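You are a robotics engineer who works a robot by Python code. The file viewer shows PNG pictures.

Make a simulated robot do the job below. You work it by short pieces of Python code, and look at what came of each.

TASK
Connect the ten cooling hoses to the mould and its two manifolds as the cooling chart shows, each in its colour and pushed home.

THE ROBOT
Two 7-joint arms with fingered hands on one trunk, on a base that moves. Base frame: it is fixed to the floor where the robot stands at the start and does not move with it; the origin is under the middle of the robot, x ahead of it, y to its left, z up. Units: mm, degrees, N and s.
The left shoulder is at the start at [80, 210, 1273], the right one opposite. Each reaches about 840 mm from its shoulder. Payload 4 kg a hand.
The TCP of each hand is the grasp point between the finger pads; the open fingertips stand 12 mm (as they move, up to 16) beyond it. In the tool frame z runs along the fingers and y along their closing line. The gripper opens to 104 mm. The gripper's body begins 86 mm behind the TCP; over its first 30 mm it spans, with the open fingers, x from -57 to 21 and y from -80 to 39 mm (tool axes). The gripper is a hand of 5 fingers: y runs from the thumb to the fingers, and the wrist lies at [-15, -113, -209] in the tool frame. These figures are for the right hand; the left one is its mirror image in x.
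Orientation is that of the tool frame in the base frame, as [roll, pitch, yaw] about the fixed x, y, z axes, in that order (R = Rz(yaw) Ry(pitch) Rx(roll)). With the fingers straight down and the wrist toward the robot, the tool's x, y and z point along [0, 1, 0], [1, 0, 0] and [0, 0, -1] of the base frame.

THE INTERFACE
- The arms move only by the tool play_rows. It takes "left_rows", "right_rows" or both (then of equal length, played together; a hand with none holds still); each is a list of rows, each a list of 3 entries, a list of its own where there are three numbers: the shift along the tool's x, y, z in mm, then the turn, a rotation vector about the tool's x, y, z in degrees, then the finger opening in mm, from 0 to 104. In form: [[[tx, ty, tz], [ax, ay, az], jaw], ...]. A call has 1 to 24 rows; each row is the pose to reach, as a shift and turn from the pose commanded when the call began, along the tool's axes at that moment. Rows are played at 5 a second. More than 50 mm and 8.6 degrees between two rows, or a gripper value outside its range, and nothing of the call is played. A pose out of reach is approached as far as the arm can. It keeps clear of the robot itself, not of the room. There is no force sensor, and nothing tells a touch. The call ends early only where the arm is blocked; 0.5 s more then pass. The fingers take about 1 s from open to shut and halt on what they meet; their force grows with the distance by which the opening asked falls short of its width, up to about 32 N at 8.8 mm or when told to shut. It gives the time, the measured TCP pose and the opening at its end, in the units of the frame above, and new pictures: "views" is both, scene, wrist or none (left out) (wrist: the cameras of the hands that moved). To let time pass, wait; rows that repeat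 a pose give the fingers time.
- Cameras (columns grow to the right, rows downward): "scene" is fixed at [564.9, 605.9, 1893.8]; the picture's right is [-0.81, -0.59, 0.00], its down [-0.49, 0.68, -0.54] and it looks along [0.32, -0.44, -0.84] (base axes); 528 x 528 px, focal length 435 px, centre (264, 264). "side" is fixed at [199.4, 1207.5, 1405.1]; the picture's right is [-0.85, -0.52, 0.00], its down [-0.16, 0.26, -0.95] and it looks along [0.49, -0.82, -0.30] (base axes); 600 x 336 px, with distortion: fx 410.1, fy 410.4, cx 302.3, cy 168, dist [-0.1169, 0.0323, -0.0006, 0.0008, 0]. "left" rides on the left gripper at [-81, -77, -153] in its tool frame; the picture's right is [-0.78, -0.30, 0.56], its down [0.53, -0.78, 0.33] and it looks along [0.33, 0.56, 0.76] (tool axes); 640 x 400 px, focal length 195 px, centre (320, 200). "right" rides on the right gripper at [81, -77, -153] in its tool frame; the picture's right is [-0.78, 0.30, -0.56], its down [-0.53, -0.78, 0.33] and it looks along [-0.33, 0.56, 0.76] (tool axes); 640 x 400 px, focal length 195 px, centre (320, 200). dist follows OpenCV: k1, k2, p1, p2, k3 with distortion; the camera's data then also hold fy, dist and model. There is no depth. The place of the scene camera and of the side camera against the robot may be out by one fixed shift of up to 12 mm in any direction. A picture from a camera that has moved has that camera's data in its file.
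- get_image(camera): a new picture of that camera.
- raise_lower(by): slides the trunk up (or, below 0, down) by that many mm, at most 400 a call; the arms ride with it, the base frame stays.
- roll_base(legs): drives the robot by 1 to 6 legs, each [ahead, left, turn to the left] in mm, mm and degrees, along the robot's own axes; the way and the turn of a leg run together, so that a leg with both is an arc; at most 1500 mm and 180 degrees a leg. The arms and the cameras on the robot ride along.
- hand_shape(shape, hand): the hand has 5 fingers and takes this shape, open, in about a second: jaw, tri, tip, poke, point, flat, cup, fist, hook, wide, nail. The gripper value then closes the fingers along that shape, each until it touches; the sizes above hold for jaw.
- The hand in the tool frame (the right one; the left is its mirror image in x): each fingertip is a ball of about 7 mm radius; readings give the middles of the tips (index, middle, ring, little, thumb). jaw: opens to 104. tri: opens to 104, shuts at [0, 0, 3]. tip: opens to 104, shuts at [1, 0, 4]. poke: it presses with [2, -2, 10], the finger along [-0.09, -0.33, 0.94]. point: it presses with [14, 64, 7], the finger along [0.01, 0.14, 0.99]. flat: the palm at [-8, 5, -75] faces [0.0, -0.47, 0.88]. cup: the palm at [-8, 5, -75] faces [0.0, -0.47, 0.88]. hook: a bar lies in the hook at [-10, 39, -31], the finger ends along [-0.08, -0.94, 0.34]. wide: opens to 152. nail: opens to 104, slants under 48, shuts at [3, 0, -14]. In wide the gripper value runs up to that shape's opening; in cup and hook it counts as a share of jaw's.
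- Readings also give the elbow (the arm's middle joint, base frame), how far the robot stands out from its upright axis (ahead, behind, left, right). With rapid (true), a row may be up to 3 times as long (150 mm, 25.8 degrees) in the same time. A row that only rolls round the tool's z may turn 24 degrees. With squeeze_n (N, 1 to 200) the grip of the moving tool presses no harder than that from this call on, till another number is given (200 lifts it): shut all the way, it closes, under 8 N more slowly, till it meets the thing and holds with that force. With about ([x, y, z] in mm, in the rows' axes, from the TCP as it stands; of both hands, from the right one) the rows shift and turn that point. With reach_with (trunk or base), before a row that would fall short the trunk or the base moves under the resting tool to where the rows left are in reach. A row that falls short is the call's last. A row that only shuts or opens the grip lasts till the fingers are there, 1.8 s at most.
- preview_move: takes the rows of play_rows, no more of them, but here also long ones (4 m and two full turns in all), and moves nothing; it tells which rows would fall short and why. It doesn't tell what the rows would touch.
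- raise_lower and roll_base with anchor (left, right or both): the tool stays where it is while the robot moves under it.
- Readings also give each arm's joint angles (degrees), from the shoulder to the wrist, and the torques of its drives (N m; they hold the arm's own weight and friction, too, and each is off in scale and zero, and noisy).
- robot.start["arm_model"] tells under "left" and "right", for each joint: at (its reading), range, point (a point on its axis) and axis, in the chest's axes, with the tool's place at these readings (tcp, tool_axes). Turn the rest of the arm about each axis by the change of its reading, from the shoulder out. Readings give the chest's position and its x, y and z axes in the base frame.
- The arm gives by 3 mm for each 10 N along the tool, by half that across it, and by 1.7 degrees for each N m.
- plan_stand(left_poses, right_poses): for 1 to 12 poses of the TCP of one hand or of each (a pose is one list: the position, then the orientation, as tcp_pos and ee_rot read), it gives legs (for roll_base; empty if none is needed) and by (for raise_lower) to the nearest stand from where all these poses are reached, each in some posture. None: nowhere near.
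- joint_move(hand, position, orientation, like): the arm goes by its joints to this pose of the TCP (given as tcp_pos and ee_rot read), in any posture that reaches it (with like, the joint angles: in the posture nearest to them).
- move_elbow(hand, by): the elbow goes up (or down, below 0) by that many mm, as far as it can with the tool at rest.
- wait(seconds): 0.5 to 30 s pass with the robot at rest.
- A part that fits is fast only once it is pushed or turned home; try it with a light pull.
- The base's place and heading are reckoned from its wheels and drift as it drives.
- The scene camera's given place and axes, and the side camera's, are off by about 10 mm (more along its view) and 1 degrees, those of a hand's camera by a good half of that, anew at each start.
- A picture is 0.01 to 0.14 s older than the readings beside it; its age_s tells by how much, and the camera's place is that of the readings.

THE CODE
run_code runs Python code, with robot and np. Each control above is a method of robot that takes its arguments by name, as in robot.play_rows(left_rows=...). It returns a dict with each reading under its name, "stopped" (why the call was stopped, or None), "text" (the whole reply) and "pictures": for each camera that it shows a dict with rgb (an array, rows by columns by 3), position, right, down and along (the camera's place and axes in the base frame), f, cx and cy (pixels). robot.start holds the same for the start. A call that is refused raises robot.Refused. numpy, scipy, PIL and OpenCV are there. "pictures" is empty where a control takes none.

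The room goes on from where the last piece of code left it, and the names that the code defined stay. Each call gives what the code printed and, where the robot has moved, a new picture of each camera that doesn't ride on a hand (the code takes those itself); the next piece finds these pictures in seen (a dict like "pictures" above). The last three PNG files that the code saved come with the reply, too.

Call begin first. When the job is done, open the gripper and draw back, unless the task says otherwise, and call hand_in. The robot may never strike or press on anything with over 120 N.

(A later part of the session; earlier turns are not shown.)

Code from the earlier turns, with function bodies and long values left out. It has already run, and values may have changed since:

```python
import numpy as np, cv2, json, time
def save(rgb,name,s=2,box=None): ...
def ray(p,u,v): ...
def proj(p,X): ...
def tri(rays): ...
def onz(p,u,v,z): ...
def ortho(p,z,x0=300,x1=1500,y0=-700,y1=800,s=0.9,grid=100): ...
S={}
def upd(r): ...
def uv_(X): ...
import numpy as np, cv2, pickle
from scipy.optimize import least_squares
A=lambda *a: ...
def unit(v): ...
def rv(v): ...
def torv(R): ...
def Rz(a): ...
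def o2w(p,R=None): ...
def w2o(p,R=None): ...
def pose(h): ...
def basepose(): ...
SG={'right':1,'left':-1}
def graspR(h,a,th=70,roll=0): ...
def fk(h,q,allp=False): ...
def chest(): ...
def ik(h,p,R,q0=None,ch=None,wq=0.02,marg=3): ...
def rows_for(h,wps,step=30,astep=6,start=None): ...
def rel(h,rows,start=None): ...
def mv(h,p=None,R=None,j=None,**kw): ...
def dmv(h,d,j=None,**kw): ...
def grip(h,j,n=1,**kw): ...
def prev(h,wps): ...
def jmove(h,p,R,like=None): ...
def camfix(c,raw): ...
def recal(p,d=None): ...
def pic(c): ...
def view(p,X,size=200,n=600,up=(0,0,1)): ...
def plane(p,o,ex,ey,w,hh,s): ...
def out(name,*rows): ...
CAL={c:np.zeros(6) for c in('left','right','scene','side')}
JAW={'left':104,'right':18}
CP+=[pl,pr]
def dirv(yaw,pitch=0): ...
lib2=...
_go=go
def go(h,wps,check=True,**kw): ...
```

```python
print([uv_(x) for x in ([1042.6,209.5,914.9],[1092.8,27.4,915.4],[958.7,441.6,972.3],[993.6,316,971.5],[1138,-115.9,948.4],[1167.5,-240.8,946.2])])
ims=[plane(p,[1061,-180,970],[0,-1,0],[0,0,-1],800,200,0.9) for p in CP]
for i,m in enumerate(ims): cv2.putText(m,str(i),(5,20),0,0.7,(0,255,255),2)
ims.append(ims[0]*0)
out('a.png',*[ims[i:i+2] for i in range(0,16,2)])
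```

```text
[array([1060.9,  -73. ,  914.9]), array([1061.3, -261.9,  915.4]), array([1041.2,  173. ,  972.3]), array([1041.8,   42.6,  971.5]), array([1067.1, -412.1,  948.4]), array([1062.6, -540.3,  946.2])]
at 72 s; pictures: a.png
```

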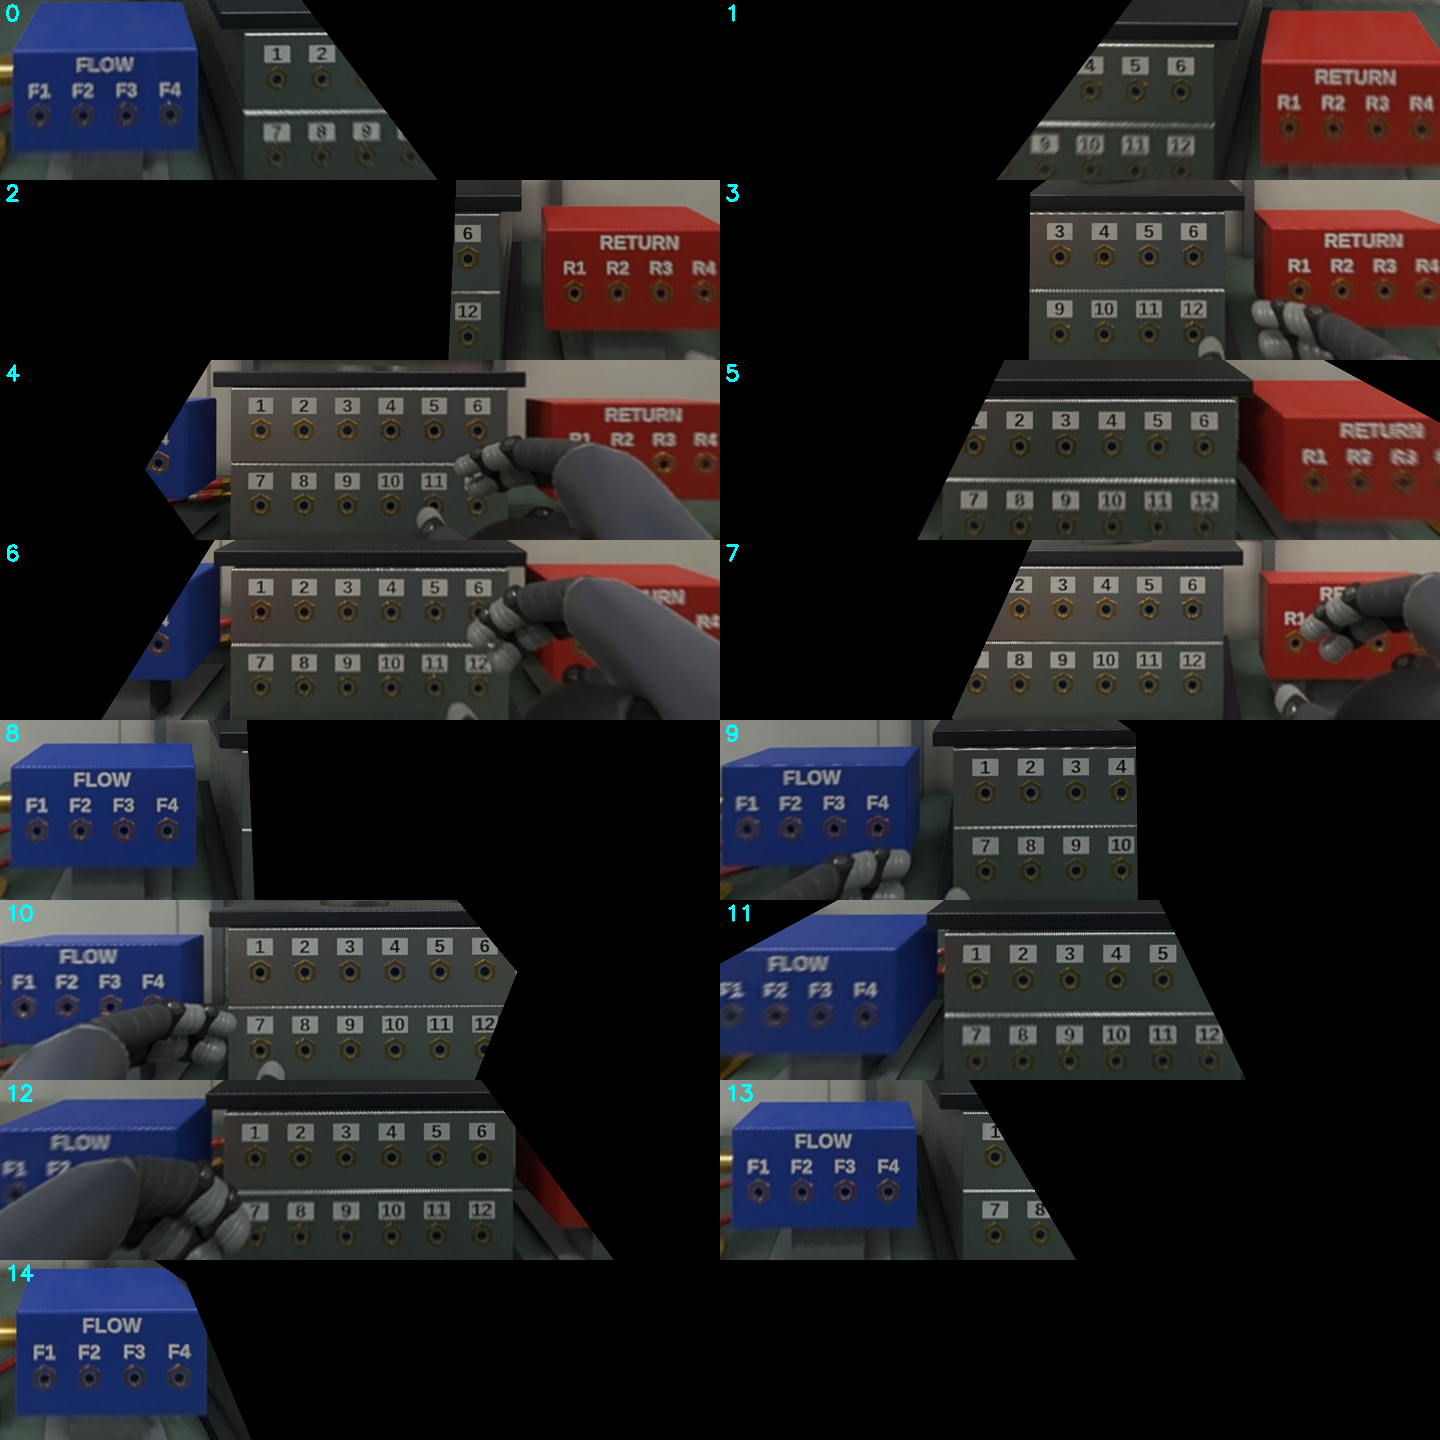

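```python
lib3=r'''
def gray(m): return cv2.cvtColor(m,cv2.COLOR_RGB2GRAY).astype(np.float32) if m.ndim==3 else m
def lum(m): return m.astype(np.float32).min(2)   # white marks stand out
EX,EY=A(0,-1,0),A(0,0,-1)
def res_at(p,X):
    a=proj(p,A([X,X+EX,X+EY])); J=np.stack([a[1]-a[0],a[2]-a[0]],1); return np.linalg.svd(J)[1][-1]
def inpic(p,X,m=6):
    if (A(X)-p['position'])@p['along']<20: return False
    u,v=proj(p,X); H,Wd=p['rgb'].shape[:2]; return m<u<Wd-m and m<v<H-m
def subpix(c):
    _,mx,_,(x,y)=cv2.minMaxLoc(c)
    if x in(0,c.shape[1]-1) or y in(0,c.shape[0]-1): return None,mx
    dx=.5*(c[y,x-1]-c[y,x+1])/(c[y,x-1]-2*mx+c[y,x+1]); dy=.5*(c[y-1,x]-c[y+1,x])/(c[y-1,x]-2*mx+c[y+1,x])
    return A(x+dx-(c.shape[1]-1)/2,y+dy-(c.shape[0]-1)/2),mx
TS=3
def match(p,X,T,rng):
    hh,w=T.shape; 
    if not all(inpic(p,X+EX*a*w/TS/2+EY*b*hh/TS/2,2) for a in(-1,1) for b in(-1,1)): return None,0
    r=res_at(p,X)
    if r<0.22: return None,0
    I=lum(plane(p,X,EX,EY,w/TS+2*rng,hh/TS+2*rng,TS))
    Tb=cv2.GaussianBlur(T,(0,0),max(0.5,0.35*TS/r))
    d,mx=subpix(cv2.matchTemplate(I,Tb,cv2.TM_CCOEFF_NORMED))
    if d is None: return None,0
    return proj(p,X+EX*d[0]/TS+EY*d[1]/TS),mx
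'''
exec(lib3)
LM={};REF={}
for i in range(6):
    LM[str(i+1)]=A(1061,-68.9-48.2*i,1019); REF[str(i+1)]=4
    LM[str(i+7)]=A(1061,-68.9-48.2*i,935.5); REF[str(i+7)]=4
LM['12']=A(1061,-180-(1193-720-360)/.9,970+(90-129)/.9); REF['12']=3
for i in range(4):
    LM['F%d'%(i+1)]=A(1061,-180+(360-(38+43.3*i))/.9,970+(90-86)/.9); REF['F%d'%(i+1)]=13
    LM['R%d'%(i+1)]=A(1061,-180+(360-(574+43.6*i))/.9,970+(90-88)/.9); REF['R%d'%(i+1)]=2
TP={k:lum(plane(CP[REF[k]],X,EX,EY,36,26,TS)) for k,X in LM.items()}
OBS=[]
for k,X in LM.items():
    for i,p in enumerate(CP):
        uv,mx=match(p,X,TP[k],22)
        if uv is not None and mx>0.8: OBS.append((i,k,uv,mx))
print(len(OBS))
def bundle(OBS,LM,pp=True,verbose=True):
    ks=list(LM); x0=np.r_[CAL['left'][:6],CAL['right'][:6],np.concatenate([LM[k] for k in ks]),np.zeros(6*len(CP))]
    n=12+3*len(ks)
    byi={i:[o for o in OBS if o[0]==i] for i in range(len(CP))}
    def f(x):
        c={'left':x[:6],'right':x[6:12]}; L=x[12:n].reshape(-1,3); r=[]; e=x[n:].reshape(-1,6)
        for i,os in byi.items():
            if not os: continue
            p=recal(CP[i],c[CP[i]['cam']]+e[i])
            r.append(((np.atleast_2d(proj(p,L[[ks.index(o[1]) for o in os]]))-A([o[2] for o in os]))/0.2).ravel())
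        r.append((x[:12].reshape(2,6)/A(5,5,5,.6,.6,.6)).ravel()); r.append((e/A(.3,.3,.3,.06,.06,.06)).ravel())
        return np.concatenate(r)
    s=least_squares(f,x0,loss='soft_l1',x_scale='jac')
    x=s.x; m=2*len(OBS)
    if verbose:
        print('rms px',round(np.sqrt(np.mean(s.fun[:m]**2))*.2,3),'med',round(np.median(abs(s.fun[:m]))*.2,3))
        with np.printoptions(precision=2): print('L',x[:6],'R',x[6:12]); print('pose noise',x[n:].reshape(-1,6).std(0)); print('sd',np.sqrt(np.diag(np.linalg.pinv(s.jac.T@s.jac)))[:15])
    return x[:6],x[6:12],dict(zip(ks,x[12:n].reshape(-1,3))),x[n:].reshape(-1,6)
CAL['left'],CAL['right'],LM,PE=bundle(OBS,LM)
for k in LM: print(k,LM[k],sum(o[1]==k for o in OBS))
```

```text
143
rms px 1.661 med 0.045
L [ 0.44 -0.48  7.59  0.17  0.04  0.08] R [-4.19  2.89 -1.44  0.04 -0.15 -0.18]
pose noise [0.23 0.57 0.31 0.11 0.03 0.13]
sd [0.53 0.65 0.65 0.11 0.1  0.09 0.55 0.66 0.64 0.1  0.09 0.08 0.57 0.48 0.54]
1 [1047.3  -70.1 1021.6] 7
7 [1047.7  -70.2  942. ] 9
2 [1047.5 -116.1 1021.7] 8
8 [1047.9 -116.1  942. ] 9
3 [1047.6 -161.9 1021.9] 9
9 [1047.8 -162.   942.3] 10
4 [1047.7 -207.8 1021.9] 9
10 [1047.8 -208.   942.5] 9
5 [1047.8 -253.6 1022.1] 8
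11 [1048.1 -253.8  942.5] 8
6 [1047.9 -299.4 1022. ] 7
12 [1048.4 -299.7  941.9] 8
F1 [1048.2  170.7  986.3] 7
R1 [1047.6 -408.2  987.3] 3
F2 [1048.   126.5  986.5] 7
R2 [1047.4 -452.3  987.6] 4
F3 [1047.7   82.3  986.7] 6
R3 [1047.5 -496.5  987.5] 4
F4 [1047.5   38.2  986.8] 6
R4 [1047.5 -540.5  987.8] 5
at 72 s; pictures: none, as the robot has not moved
```

```python
for it in range(2):
    CPc=[recal(p,CAL[p['cam']]+PE[i]) for i,p in enumerate(CP)]
    TP={k:lum(plane(CPc[REF[k]],X,EX,EY,34,24,TS)) for k,X in LM.items()}
    OBS=[]
    for k,X in LM.items():
        for i,p in enumerate(CPc):
            uv,mx=match(p if it else recal(CP[i]),X,TP[k],5)
            if uv is not None and mx>0.85: OBS.append((i,k,uv,mx))
    print(len(OBS))
    CAL['left'],CAL['right'],LM,PE=bundle(OBS,LM)
CPc=[recal(p,CAL[p['cam']]+PE[i]) for i,p in enumerate(CP)]
for k in LM: print(k,LM[k],sum(o[1]==k for o in OBS))
print([(o[0],o[1],(proj(CPc[o[0]],LM[o[1]])-o[2]).round(2)) for o in OBS if np.linalg.norm(proj(CPc[o[0]],LM[o[1]])-o[2])>0.4])
U=np.mean([X[0] for X in LM.values()])
out('a.png',plane(CPc[4],[U,-185,980],EX,EY,340,190,4),[plane(CPc[14],[U,104,975],EX,EY,200,110,3.5),plane(CPc[2],[U,-474,975],EX,EY,200,110,3.5)])
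```

```text
145
rms px 0.055 med 0.036
L [ 1.32 -1.59  7.03  0.03  0.01  0.29] R [-4.18  2.51 -1.87 -0.02  0.01 -0.08]
pose noise [0.29 0.69 0.41 0.04 0.04 0.06]
sd [0.51 0.64 0.72 0.09 0.08 0.09 0.55 0.67 0.63 0.1  0.09 0.08 0.53 0.52 0.54]
144
rms px 0.055 med 0.036
L [ 1.33 -1.65  7.02  0.03  0.01  0.3 ] R [-4.18  2.51 -1.85 -0.02  0.01 -0.08]
pose noise [0.29 0.69 0.4  0.04 0.04 0.07]
sd [0.51 0.64 0.72 0.09 0.08 0.09 0.55 0.67 0.64 0.1  0.09 0.08 0.54 0.52 0.54]
1 [1047.8  -70.7 1022.1] 7
7 [1047.9  -70.5  942.1] 8
2 [1047.7 -116.8 1022.2] 7
8 [1047.8 -116.7  942.3] 9
3 [1047.5 -162.8 1022.4] 9
9 [1047.6 -162.7  942.7] 10
4 [1047.5 -208.7 1022.3] 8
10 [1047.5 -208.7  942.8] 9
5 [1047.4 -254.5 1022.4] 8
11 [1047.4 -254.5  942.9] 9
6 [1047.3 -300.  1022.1] 7
12 [1047.4 -300.2  942.3] 6
F1 [1048.1  170.2  987.8] 8
R1 [1046.8 -408.8  987.3] 4
F2 [1048.   126.   987.8] 7
R2 [1046.6 -452.7  987.5] 5
F3 [1047.9   81.9  987.7] 7
R3 [1046.6 -497.   986.9] 5
F4 [1047.7   37.6  987.8] 7
R4 [1046.5 -541.3  987.2] 4
[]
at 72 s; pictures: a.png
```

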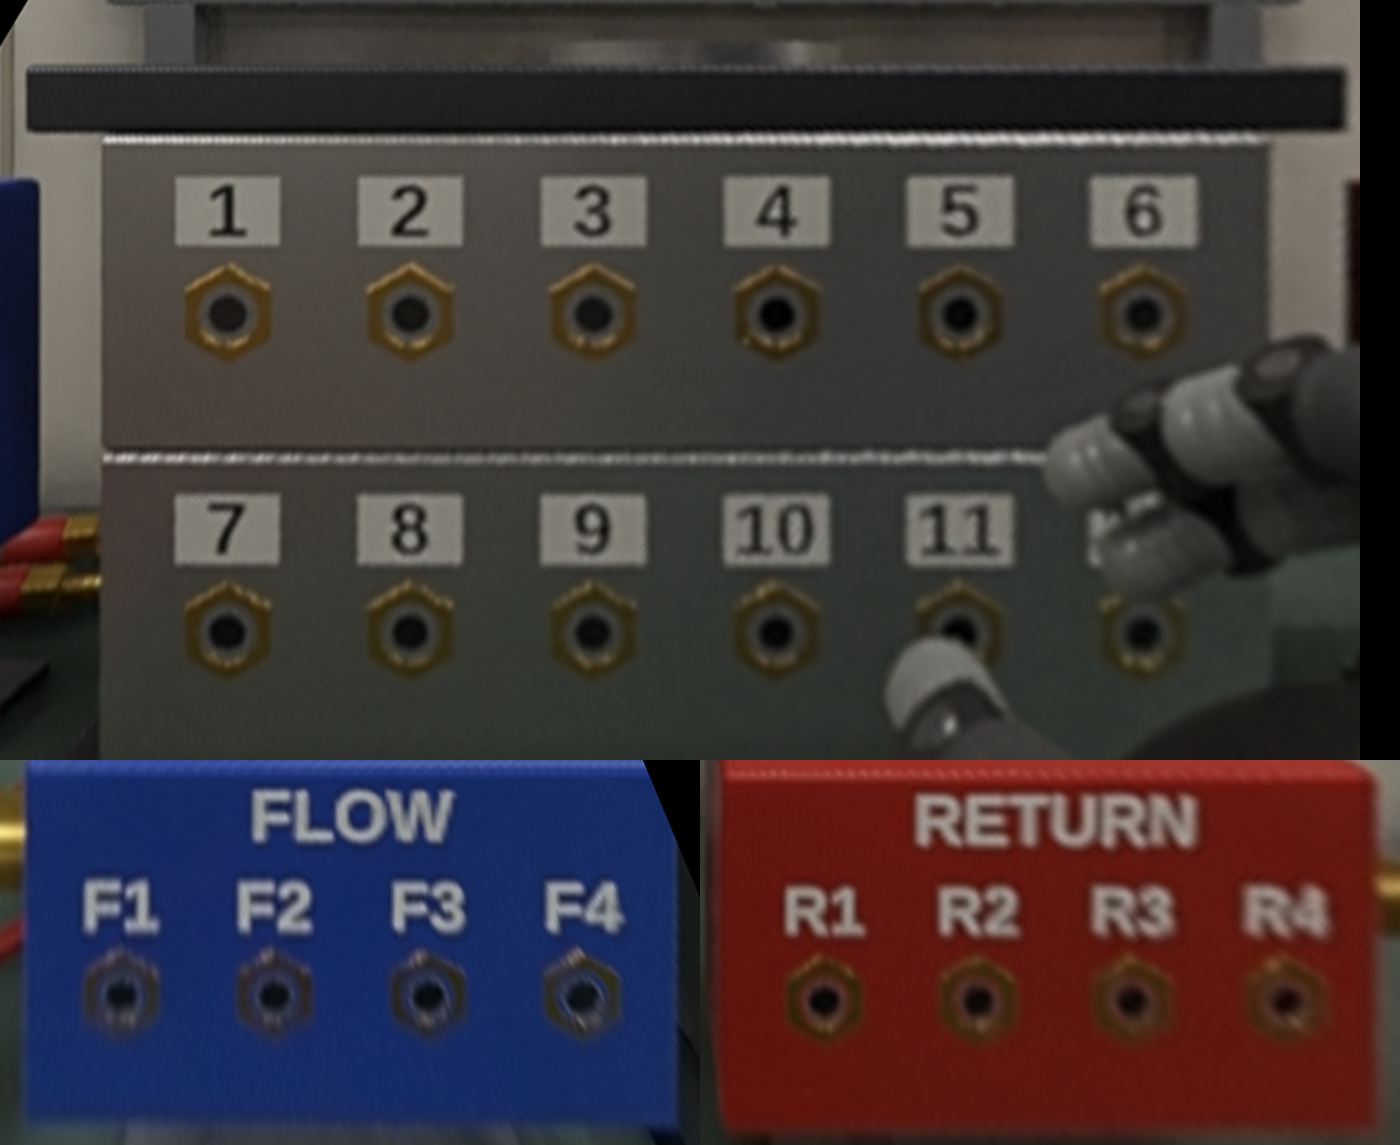

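```python
g=(np.arange(int(12*TS)*1+24)-(int(12*TS)+24-1)/2)/TS; gx,gy=np.meshgrid(g,g); rr=np.hypot(gx,gy)
def findsock(p,X,rng=4):
    r=res_at(p,X)
    if r<0.4 or not inpic(p,X,12): return None,0
    n=int(15*TS); g=(np.arange(n)-(n-1)/2)/TS; T=(np.hypot(*np.meshgrid(g,g))>4.7).astype(np.float32); T=cv2.GaussianBlur(T,(0,0),0.5*TS/r)
    I=plane(p,X,EX,EY,15+2*rng,15+2*rng,TS).astype(np.float32).max(2)
    d,mx=subpix(cv2.matchTemplate(I,T,cv2.TM_CCOEFF_NORMED))
    if d is None: return None,0
    return proj(p,X+EX*d[0]/TS+EY*d[1]/TS),mx
SK={}
for k,X in LM.items():
    X0=X+A(0,-0.7,-25.5); rs=[]
    for p in CPc:
        uv,mx=findsock(p,X0)
        if uv is not None and mx>0.8: rs.append(ray(p,*uv))
    if len(rs)>1:
        Y,e=tri(rs); SK[k]=Y; print(k,Y,e)
    else: print(k,len(rs))
for z in (835,):
    out('a.png',[plane(CPc[0],[850,250,845],[0,-1,0],[-1,0,0],500,500,1.4),plane(CPc[5],[850,-450,845],[0,-1,0],[-1,0,0],500,500,1.4)],[plane(CPc[11],[850,250,845],[0,-1,0],[-1,0,0],500,500,1.4),plane(CPc[1],[850,-450,845],[0,-1,0],[-1,0,0],500,500,1.4)])
```

```text
1 [1047.9  -71.6  996.3] [0.1, 0.1, 0.1, 0.1, 0.1, 0.1, 0.1, 0.0, 0.2]
7 [1048.1  -71.4  916.4] [0.1, 0.1, 0.2, 0.1, 0.0, 0.2]
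2 [1047.8 -117.5  996.4] [0.1, 0.0, 0.1, 0.1, 0.2, 0.1, 0.1, 0.1, 0.1]
8 [1048.  -117.4  916.5] [0.0, 0.0, 0.1, 0.1, 0.1, 0.1]
3 [1047.6 -163.4  996.4] [0.1, 0.0, 0.0, 0.1, 0.1, 0.1, 0.2, 0.1, 0.1]
9 [1047.7 -163.3  916.7] [0.0, 0.0, 0.0, 0.1, 0.0, 0.1]
4 [1047.5 -209.3  996.4] [0.0, 0.2, 0.1, 0.1, 0.1, 0.3, 0.1, 0.0, 0.1]
10 [1047.5 -209.1  916.7] [0.0, 0.1, 0.2, 0.1, 0.1, 0.1]
5 [1047.5 -255.1  996.3] [0.2, 0.1, 0.1, 0.0, 0.1, 0.1, 0.1, 0.0, 0.1]
11 [1047.5 -254.9  916.7] [0.1, 0.0, 0.1, 0.0, 0.1]
6 [1047.4 -300.9  996.3] [0.0, 0.1, 0.1, 0.1, 0.1, 0.0, 0.1, 0.1]
12 [1047.5 -300.8  916.6] [0.1, 0.1, 0.0, 0.1, 0.1]
F1 [1048.3  169.5  961. ] [0.0, 0.1, 0.1]
R1 [1047.3 -409.6  961.2] [0.2, 0.2, 0.2]
F2 [1048.1  125.4  961.2] [0.0, 0.0, 0.1, 0.1]
R2 [1046.8 -453.1  961.7] [0.0, 0.0]
F3 [1048.6   81.8  960.8] [0.1, 0.1]
R3 [1047.3 -497.7  961. ] [0.3, 0.3]
F4 [1048.5   37.3  960.9] [0.4, 0.3, 0.3, 0.4]
R4 0
at 72 s; pictures: a.png
```

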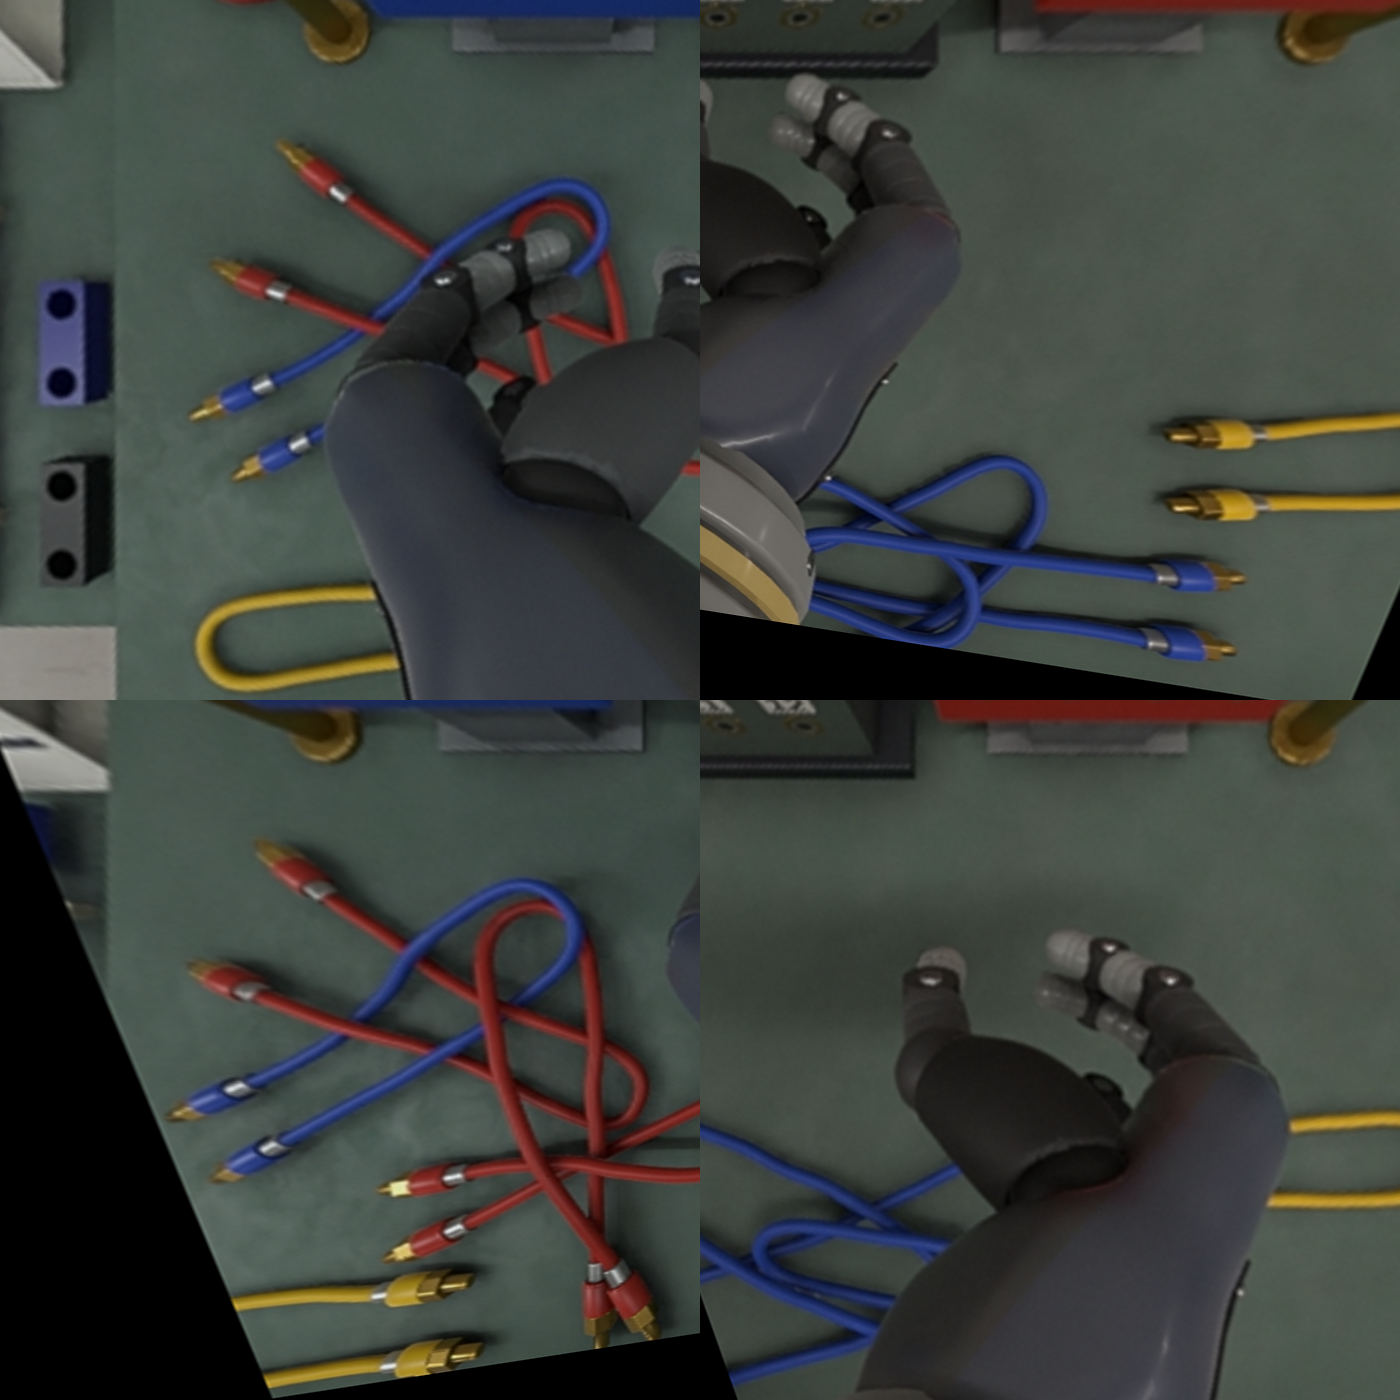

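```python
SOCK={}
for i in range(6):
    v=-71.5-45.87*i
    SOCK[str(i+1)]=A(1047.7+.0017*(v+186),v,996.4); SOCK[str(i+7)]=A(1047.7+.0017*(v+186),v,916.5)
for i in range(4):
    for c,v in(('F',169.4-44*i),('R',-409.5-44*i)): SOCK[c+str(i+1)]=A(1047.7+.0017*(v+186),v,961.0)
H=[]
mv('left',[800,150,1000],graspR('left',dirv(-60),80,10)); H.append(pic('left'))
mv('left',[760,260,960],graspR('left',dirv(-80),85,0)); H.append(pic('left'))
mv('right',[800,-480,960],graspR('right',dirv(80),85,0)); H.append(pic('right'))
save(H[0]['rgb'],'a.png',2);save(H[1]['rgb'],'b.png',2);save(H[2]['rgb'],'c.png',2)
```

```text
left at [801.9 149.7 997.4] err [ 1.9 -0.3 -2.6] 0.4 w 29.7 q [  7.  -5.  27. 119.  11. -87.   3.]
left at [759.6 259.4 960.2] err [-0.4 -0.6  0.2] 0.3 w 29.7 q [ 21.   2.  45. 103.  32. -86. -52.]
right at [ 796.2 -480.1  959.9] err [-3.8 -0.1 -0.1] 0.4 w 29.7 q [-81.  30. 135. 118.  11. -75. -51.]
at 80 s; pictures: scene, side, a.png, b.png, c.png
```

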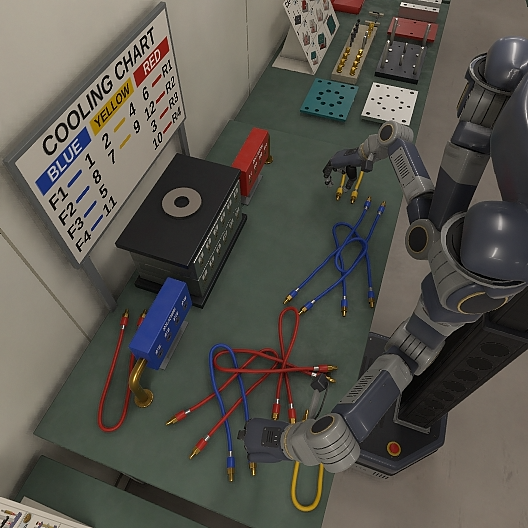

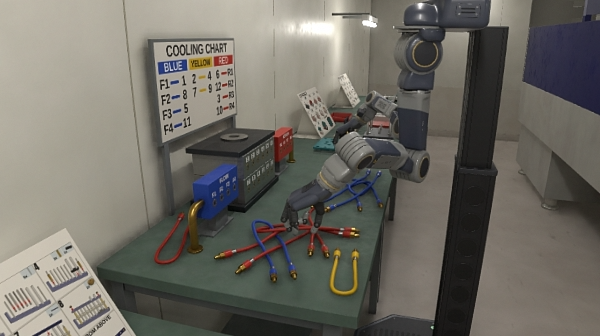

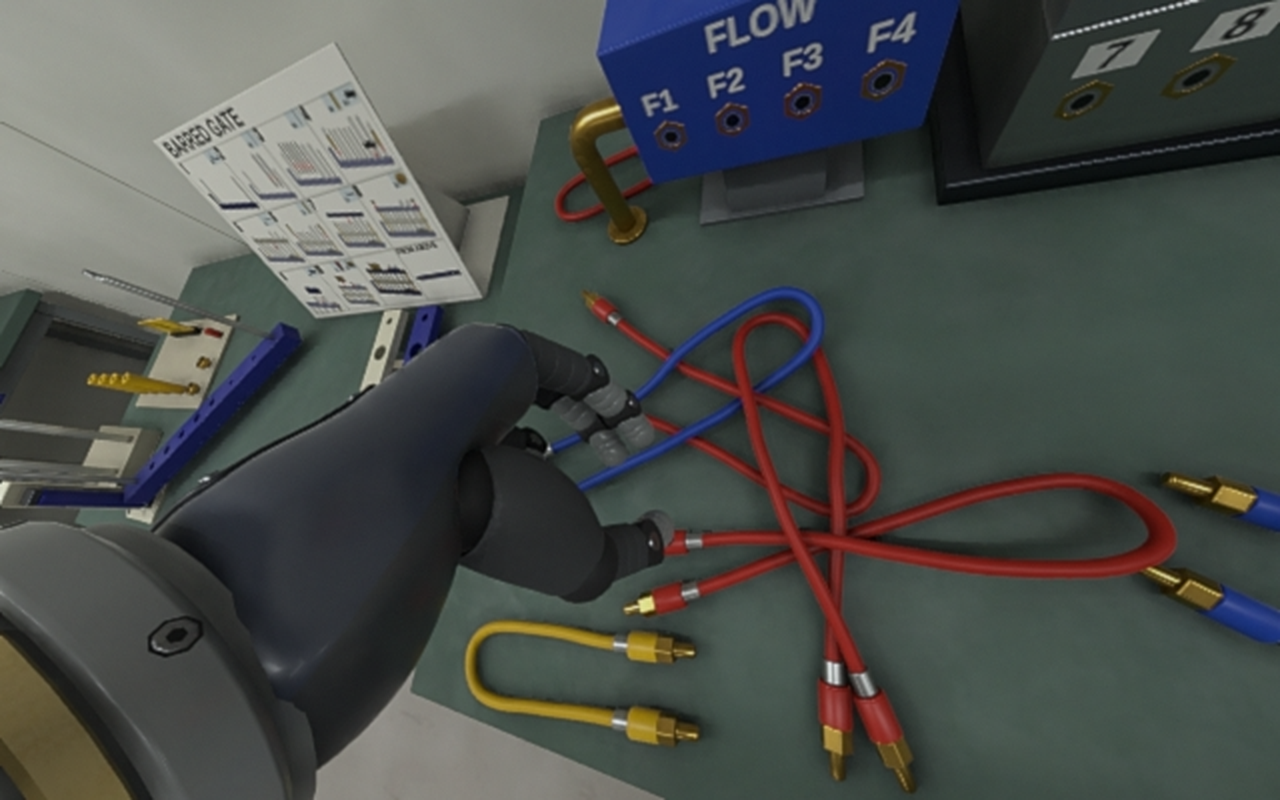

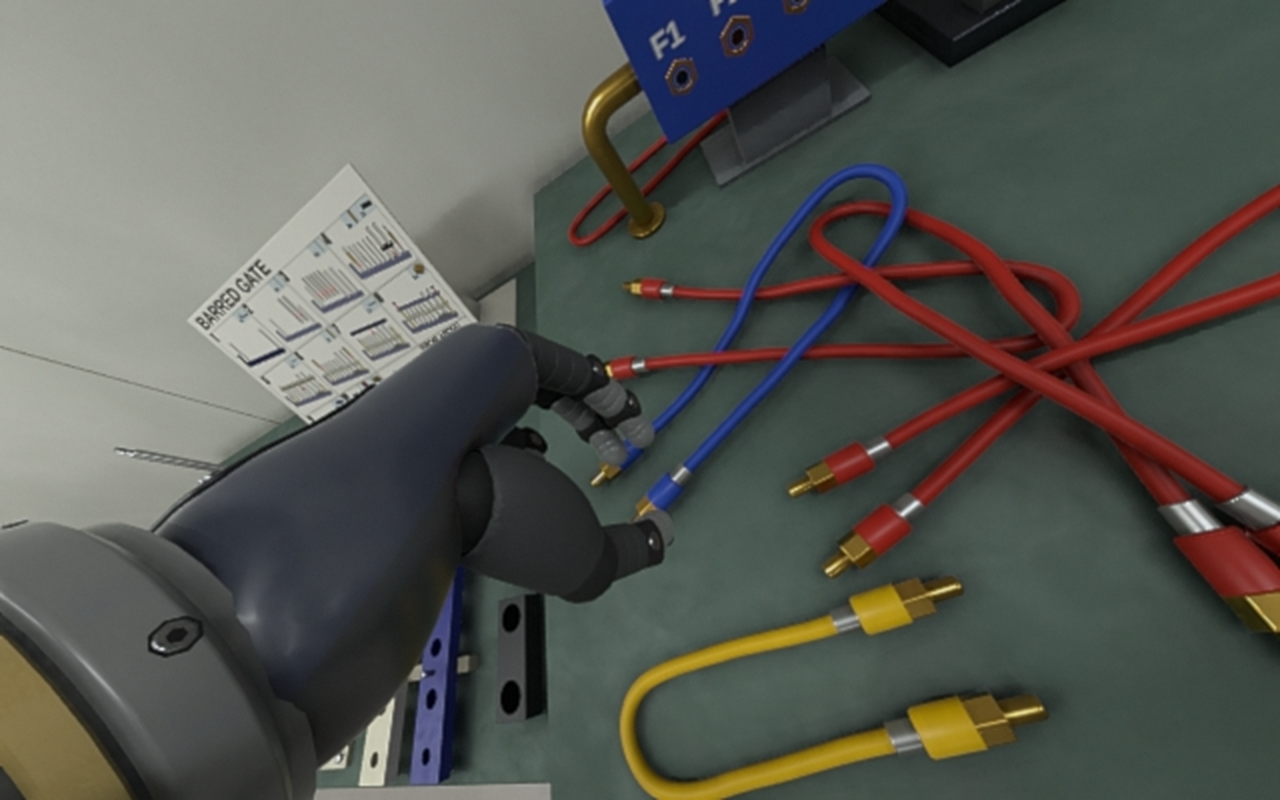

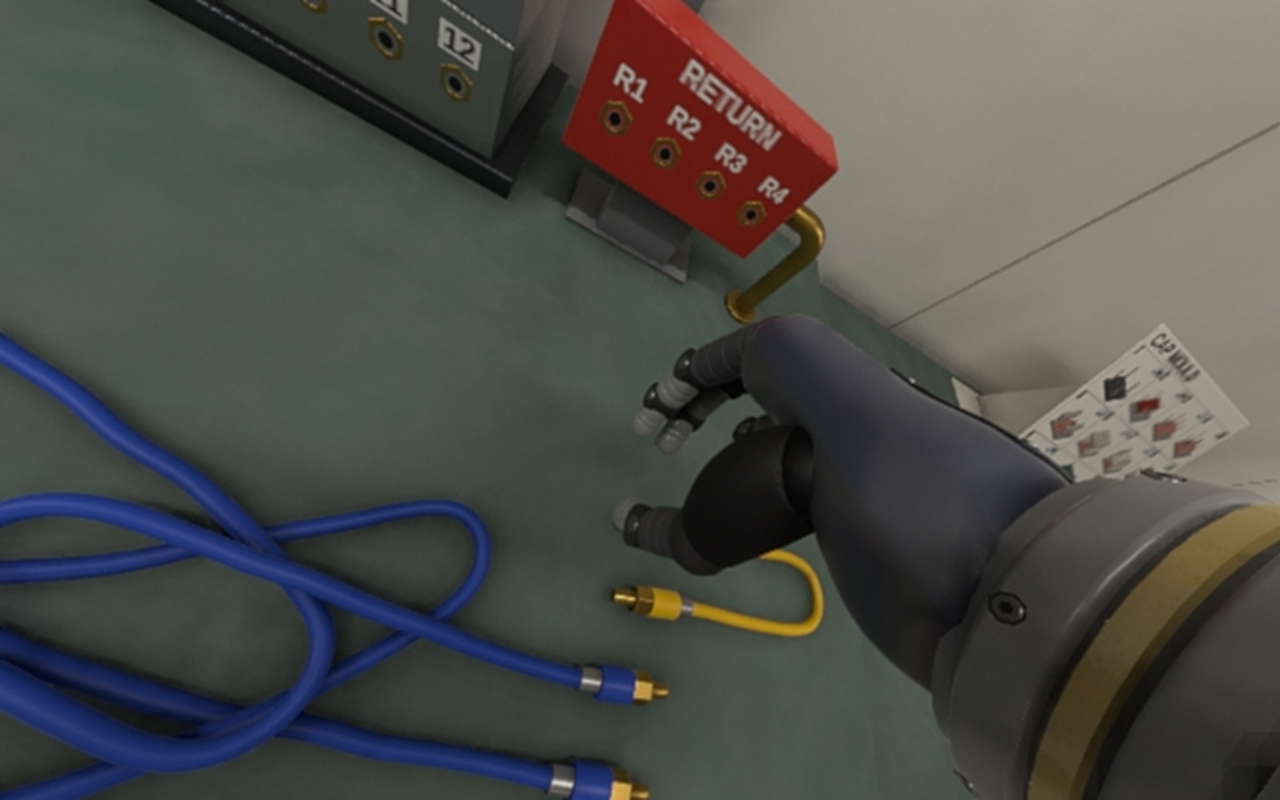

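```python
for a,b in [((699,733),(1044,708)),((696,650),(962,587)),((620,719),(903,736)),((620,647),(845,619)),((625,609),(828,572))]:
    print(tri([ray(H[0],a[0]/2-.25,a[1]/2-.25),ray(H[1],b[0]/2-.25,b[1]/2-.25)]))
c=onz(H[1],960/2,728/2,851)
out('a.png',[plane(H[1],c+A(20,0,0),[0,-1,0],[-1,0,0],120,100,6),plane(H[0],c+A(20,0,0),[0,-1,0],[-1,0,0],120,100,6)]); print(c)
```

```text
(array([646.3, 143. , 854.3]), [0.1, 0.1])
(array([694.1, 149. , 851.9]), [0.3, 0.3])
(array([641.2, 199.2, 859.2]), [0.1, 0.1])
(array([688.4, 203.9, 864.2]), [1.1, 1.1])
(array([711.8, 204.9, 858.1]), [0.0, 0.0])
[640.8 175.7 851. ]
at 80 s; pictures: a.png
```

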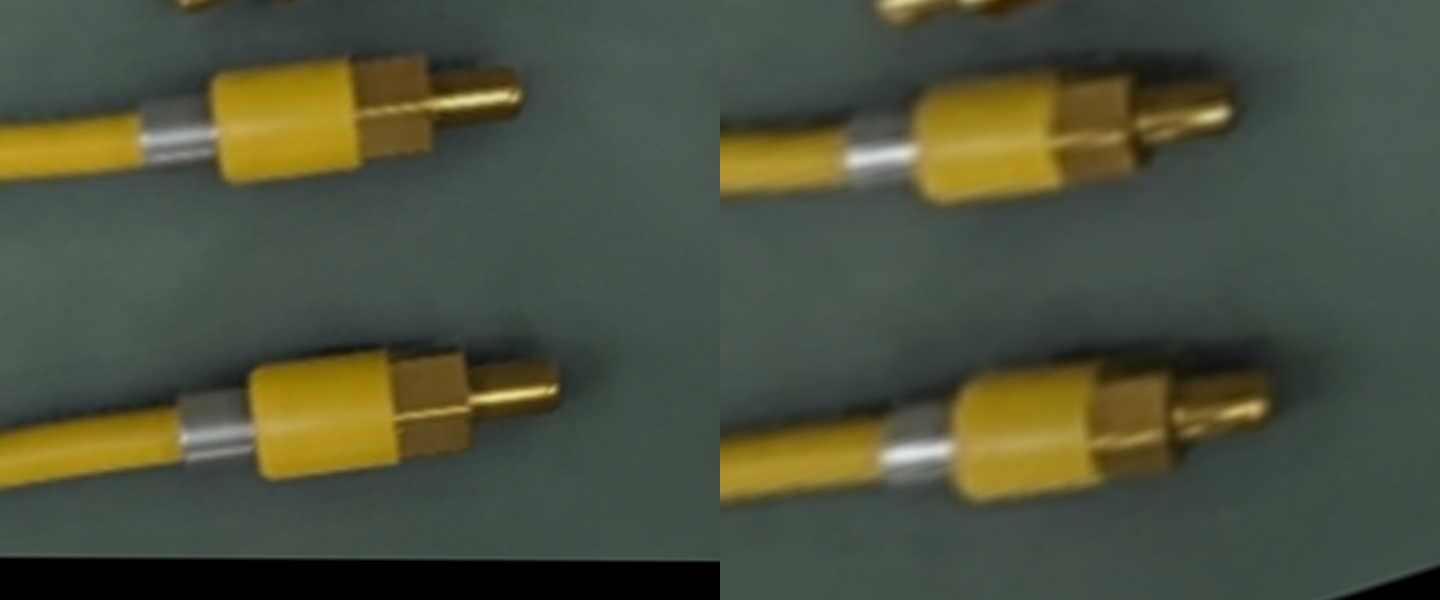

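```python
lib4=r'''
from scipy.optimize import minimize
ZT=846.4
PARTS=[(14.2,15.6,3.2,1),(0,14.4,4.25,1),(-12,0,8.5,1),(-35,-12,9.25,2),(-47,-35,5.7,3),(-55,-47,4.5,2)]
CIRC=np.stack([np.cos(np.arange(24)*np.pi/12),np.sin(np.arange(24)*np.pi/12)],1)
def perp(a):
    e=unit(np.cross(a,[0,0,1]) if abs(a[2])<.95 else np.cross(a,[1,0,0])); return e,np.cross(a,e)
def hulls(p,X,a):
    e1,e2=perp(a); ring=CIRC[:,:1]*e1+CIRC[:,1:]*e2; sc=(p['position']-X)@a; o=[]
    for s0,s1,r,c in sorted(PARTS,key=lambda t:-abs((t[0]+t[1])/2-sc)):
        uv=proj(p,np.vstack([X+a*s0+ring*r,X+a*s1+ring*r])); o.append((cv2.convexHull(uv.astype(np.float32))[:,0],c))
    return o
def sm(x,a,b): return np.clip((x-a)/(b-a),0,1)
def classes(rgb,col):
    f=rgb.astype(np.float32); R,G,B=f[...,0],f[...,1],f[...,2]; T=R+G+B+25
    warm=sm((np.minimum(R,G*1.25)-B)/T,.07,.17)*sm((R-G)/T,-.04,0.0)
    red=sm((R-G)/T,.16,.30)
    if col=='yellow': w=warm*(1-red); return w,w
    c=red if col=='red' else sm((B-np.maximum(R,G))/T,.08,.22)
    return warm*(1-red),c
def handcaps(h,tool=None,tips=None):
    p,R=tool or pose(h); t=A(tips if tips is not None else S[h+'_fingertips']); s=SG[h]
    caps=[(t[0],t[0]+A(0,9,-18),8.5),(t[0]+A(0,9,-18),A(12*s,36,-60),9.5),(t[1],t[1]+A(0,9,-18),8.5),(t[1]+A(0,9,-18),A(-8*s,36,-60),9.5),
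          (t[4],t[4]+A(0,-7,-18),9),(t[4]+A(0,-7,-18),A(0,-38,-50),11),(A(0,-38,-50),A(3*s,-36,-85),18),(t[2],t[2]+A(0,25,10),10),(t[3],t[3]+A(0,25,10),10),(A(-5*s,25,-70),A(-10*s,-60,-125),22),(A(-35*s,20,-70),A(-25*s,-60,-125),22)]
    return [(p+R@a,p+R@b,r) for a,b,r in caps]
def fitplug(pics,X,a,col,caps=(),prior=None,table=False,iters=2,sigX=8,siga=12,verbose=True):
    """X: middle of the hexagon's front face, a: axis toward the nose"""
    X=A(X); a=unit(a); Xi,ai=X.copy(),a.copy()
    for blur in ([2.5,1.0,.45] if iters==2 else [.9,.45]):
        D=[]
        for p in pics:
            uv=proj(p,A([X+a*18,X-a*55])); k=p['f']/max(30,(X-p['position'])@p['along']); m=k*(12+2.5*blur)+3*blur+2
            x0,y0=np.floor(uv.min(0)-m).astype(int); x1,y1=np.ceil(uv.max(0)+m).astype(int)
            Hh,Ww=p['rgb'].shape[:2]; x0,y0=max(x0,0),max(y0,0); x1,y1=min(x1,Ww),min(y1,Hh)
            if x1-x0<6 or y1-y0<6: continue
            b,c=classes(p['rgb'][y0:y1,x0:x1],col)
            w=np.ones(b.shape,np.uint8); dX=np.linalg.norm(X-a*20-p['position'])
            for c0,c1,r in caps:
                for t in np.linspace(0,1,7):
                    q=c0+(c1-c0)*t; z=(q-p['position'])@p['along']
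                    if z>r+5 and np.linalg.norm(q-p['position'])<dX+6:
                        e1,e2=perp(unit(q-p['position'])); pts=proj(p,q+r*(CIRC[:,:1]*e1+CIRC[:,1:]*e2))-(x0,y0)
                        cv2.fillConvexPoly(w,np.round(np.clip(pts,-999,999)).astype(np.int32),0)
            w=w.astype(np.float32)
            # the hose behind the ferrule bends away: ignore it
            gx,gy=np.meshgrid(np.arange(x0,x1),np.arange(y0,y1)); e=proj(p,A([X,X-a*49])); d=e[1]-e[0]
            if np.linalg.norm(d)>14*k: w*=(((gx-e[1,0])*d[0]+(gy-e[1,1])*d[1])<0)
            D.append((p,x0,y0,b,c,w))
        e1,e2=perp(a); SS=6
        def par(x): 
            an=unit(a+np.radians(x[3])*e1+np.radians(x[4])*e2); return X-a*15+x[0]*a+x[1]*e1+x[2]*e2+an*15,an
        def f(x):
            Xn,an=par(x); r=[]
            for p,x0,y0,b,c,w in D:
                im=np.zeros((b.shape[0]*SS,b.shape[1]*SS,3),np.uint8)
                for hl,cl in hulls(p,Xn,an):
                    cv2.fillConvexPoly(im,np.round(((hl-(x0,y0)+.5)*SS-.5)*16).astype(np.int32),[(255,0,0),(0,255,0),(0,0,0)][cl-1],cv2.LINE_8,4)
                im=cv2.resize(im,b.shape[::-1],interpolation=cv2.INTER_AREA).astype(np.float32)/255
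                im=cv2.GaussianBlur(im,(0,0),.5)
                if col=='yellow': ds=[(im[...,0]+im[...,1]-b)*w]
                else: ds=[(im[...,0]-b)*w,(im[...,1]-c)*w*p.get('wc',1)]
                for d in ds: r.append(cv2.GaussianBlur(d,(0,0),blur).ravel()*(1+blur))
            r.append((Xn-Xi)/sigX); r.append(np.degrees(an-ai)/siga)
            if table: r.append([(Xn[2]-an[2]*23-ZT-9.25)*3,np.degrees(an[2])*.6])
            if prior: r.append(prior(Xn,an))
            return np.concatenate(r)
        x=np.zeros(5); st=A(.4,.4,.4,1.2,1.2)*max(1,blur); r0=f(x)
        for it in range(12):
            J=np.stack([(f(x+np.eye(5)[i]*st[i])-f(x-np.eye(5)[i]*st[i]))/(2*st[i]) for i in range(5)],1)
            dx=-np.linalg.solve(J.T@J+1e-4*np.eye(5),J.T@r0); best=None
            for k in (2,1,.4):
                r1=f(x+k*dx)
                if r1@r1<r0@r0-1e-4: best=(x+k*dx,r1); break
            if best is None: break
            x,r0=best
        X,a=par(x)
    if verbose: print('plug',X,'yaw %.1f pitch %.1f cost %.1f'%(np.degrees(np.arctan2(a[1],a[0])),np.degrees(np.arcsin(a[2])),r0@r0))
    return X,a
def show(p,X,a,size=110,n=440,marks=(),up=None,c=None):
    d=unit(X-p['position'])
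    v=view(p,X-a*12 if c is None else c,size,n,up if up is not None else ((0,0,1) if abs(d[2])<.7 else (1,0,0))); im=v['rgb'].copy()
    for hl,cl in hulls(v,X,a):
        for i in range(len(hl)):
            q0,q1=hl[i],hl[(i+1)%len(hl)]
            for t in np.arange(0,1,5/max(5,np.linalg.norm(q1-q0))):
                q=np.round(q0+(q1-q0)*t).astype(int)
                if 0<=q[0]<n and 0<=q[1]<n: im[q[1],q[0]]=(0,255,255)
    for m in marks: cv2.drawMarker(im,tuple(np.round(proj(v,m)).astype(int).tolist()),(255,0,255),cv2.MARKER_CROSS,9,1)
    return im
'''
exec(lib4)
t=time.time()
X,a=fitplug(H[:2],[645,158,855],dirv(-85),'yellow'); print(time.time()-t)
X2,a2=fitplug(H[:2],[716,190,855],dirv(105),'red')
X3,a3=fitplug(H[1:2],[716,190,855],dirv(105),'red',table=True)
X4,a4=fitplug(H[:1],[645,158,855],dirv(-85),'yellow',table=True)
out('a.png',[show(p,X,a) for p in H[:2]],[show(p,X2,a2) for p in H[:2]])
```

```text
plug [646.4 158.3 858.9] yaw -81.3 pitch 4.8 cost 159.7
1.4395668506622314
plug [717.5 192.2 853.2] yaw 113.4 pitch -1.9 cost 2248.1
plug [717.8 192.5 854.1] yaw 113.3 pitch -2.8 cost 2043.4
plug [644.7 158.1 855.9] yaw -82.0 pitch 0.5 cost 34.1
at 80 s; pictures: a.png
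```

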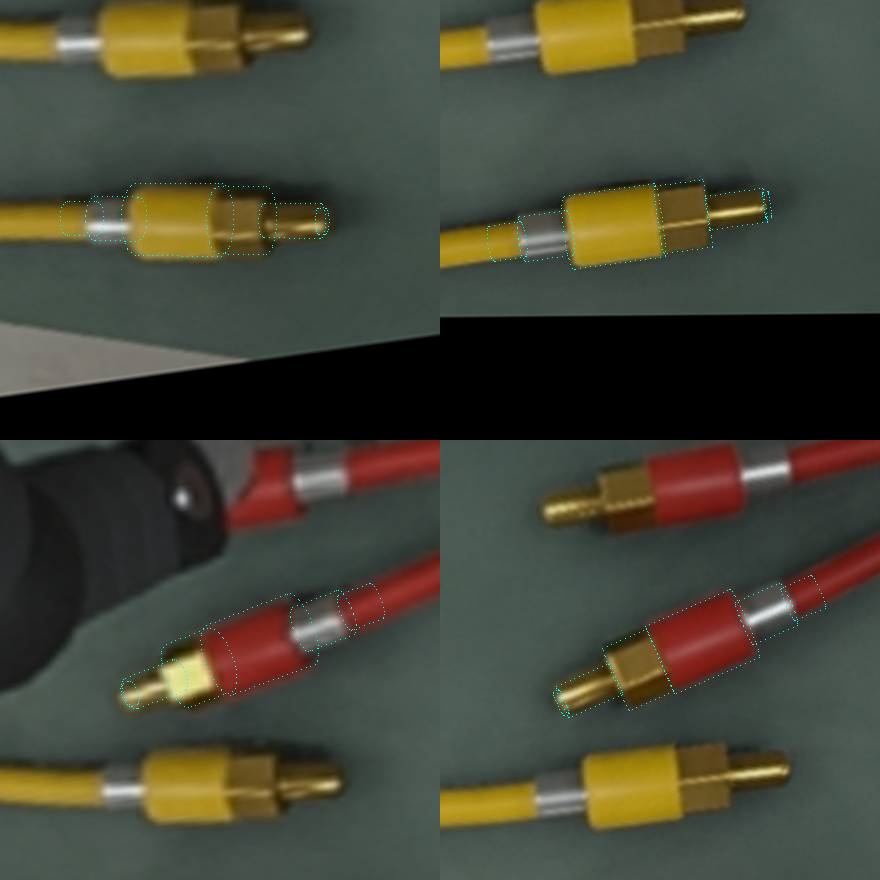

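```python
X0=onz(H[2],634/2,598/2,855.6); print(X0)
Xa,aa=fitplug([H[2],CPc[5],CPc[3]],X0,dirv(90),'yellow')
Xb,ab=fitplug([CPc[5],CPc[3],CPc[2]],X0+A(50,0,0),dirv(90),'yellow')
print(tri([ray(H[0],938/2-.25,205/2-.25),ray(H[1],950/2-.25,66/2-.25)]))
GS=22.5; TH=80
def gpose(h,X,a,th=TH,roll=0,dz=0.5,gs=GS):
    R=graspR(h,a,th,roll); return X-a*gs+A(0,0,dz)-R@A(0,0,3.5),R
a0=unit(aa*A(1,1,0)); p,R=gpose('right',A(Xa[0],Xa[1],855.6),a0)
mv('right',p+A(0,0,45),R,34)
q=pic('right'); X,a=fitplug([q],Xa,a0,'yellow',caps=handcaps('right'),table=True)
X5,a5=fitplug([q,H[2],CPc[5]],Xa,a0,'yellow',caps=handcaps('right'))
out('a.png',[show(q,X,a),show(H[2],Xa,aa),show(CPc[5],Xa,aa)])
```

```text
[ 747.1 -538.   855.6]
plug [ 747.  -534.7  860.1] yaw 90.9 pitch 0.6 cost 72.1
plug [ 794.1 -537.3  856.6] yaw 90.3 pitch 1.9 cost 875.4
(array([1047.1,  -20.5,  846.5]), [0.8, 0.8])
right at [ 749.1 -558.9  905.2] err [ 1.7 -1.   0.7] 0.6 w 33.1 q [-56.  12. 128.  99.  29. -89. -71.]
plug [ 748.2 -533.3  855.9] yaw 92.7 pitch 0.2 cost 169.8
plug [ 746.9 -533.4  860.4] yaw 91.5 pitch -0.2 cost 281.0
at 81 s; pictures: scene, side, a.png
```

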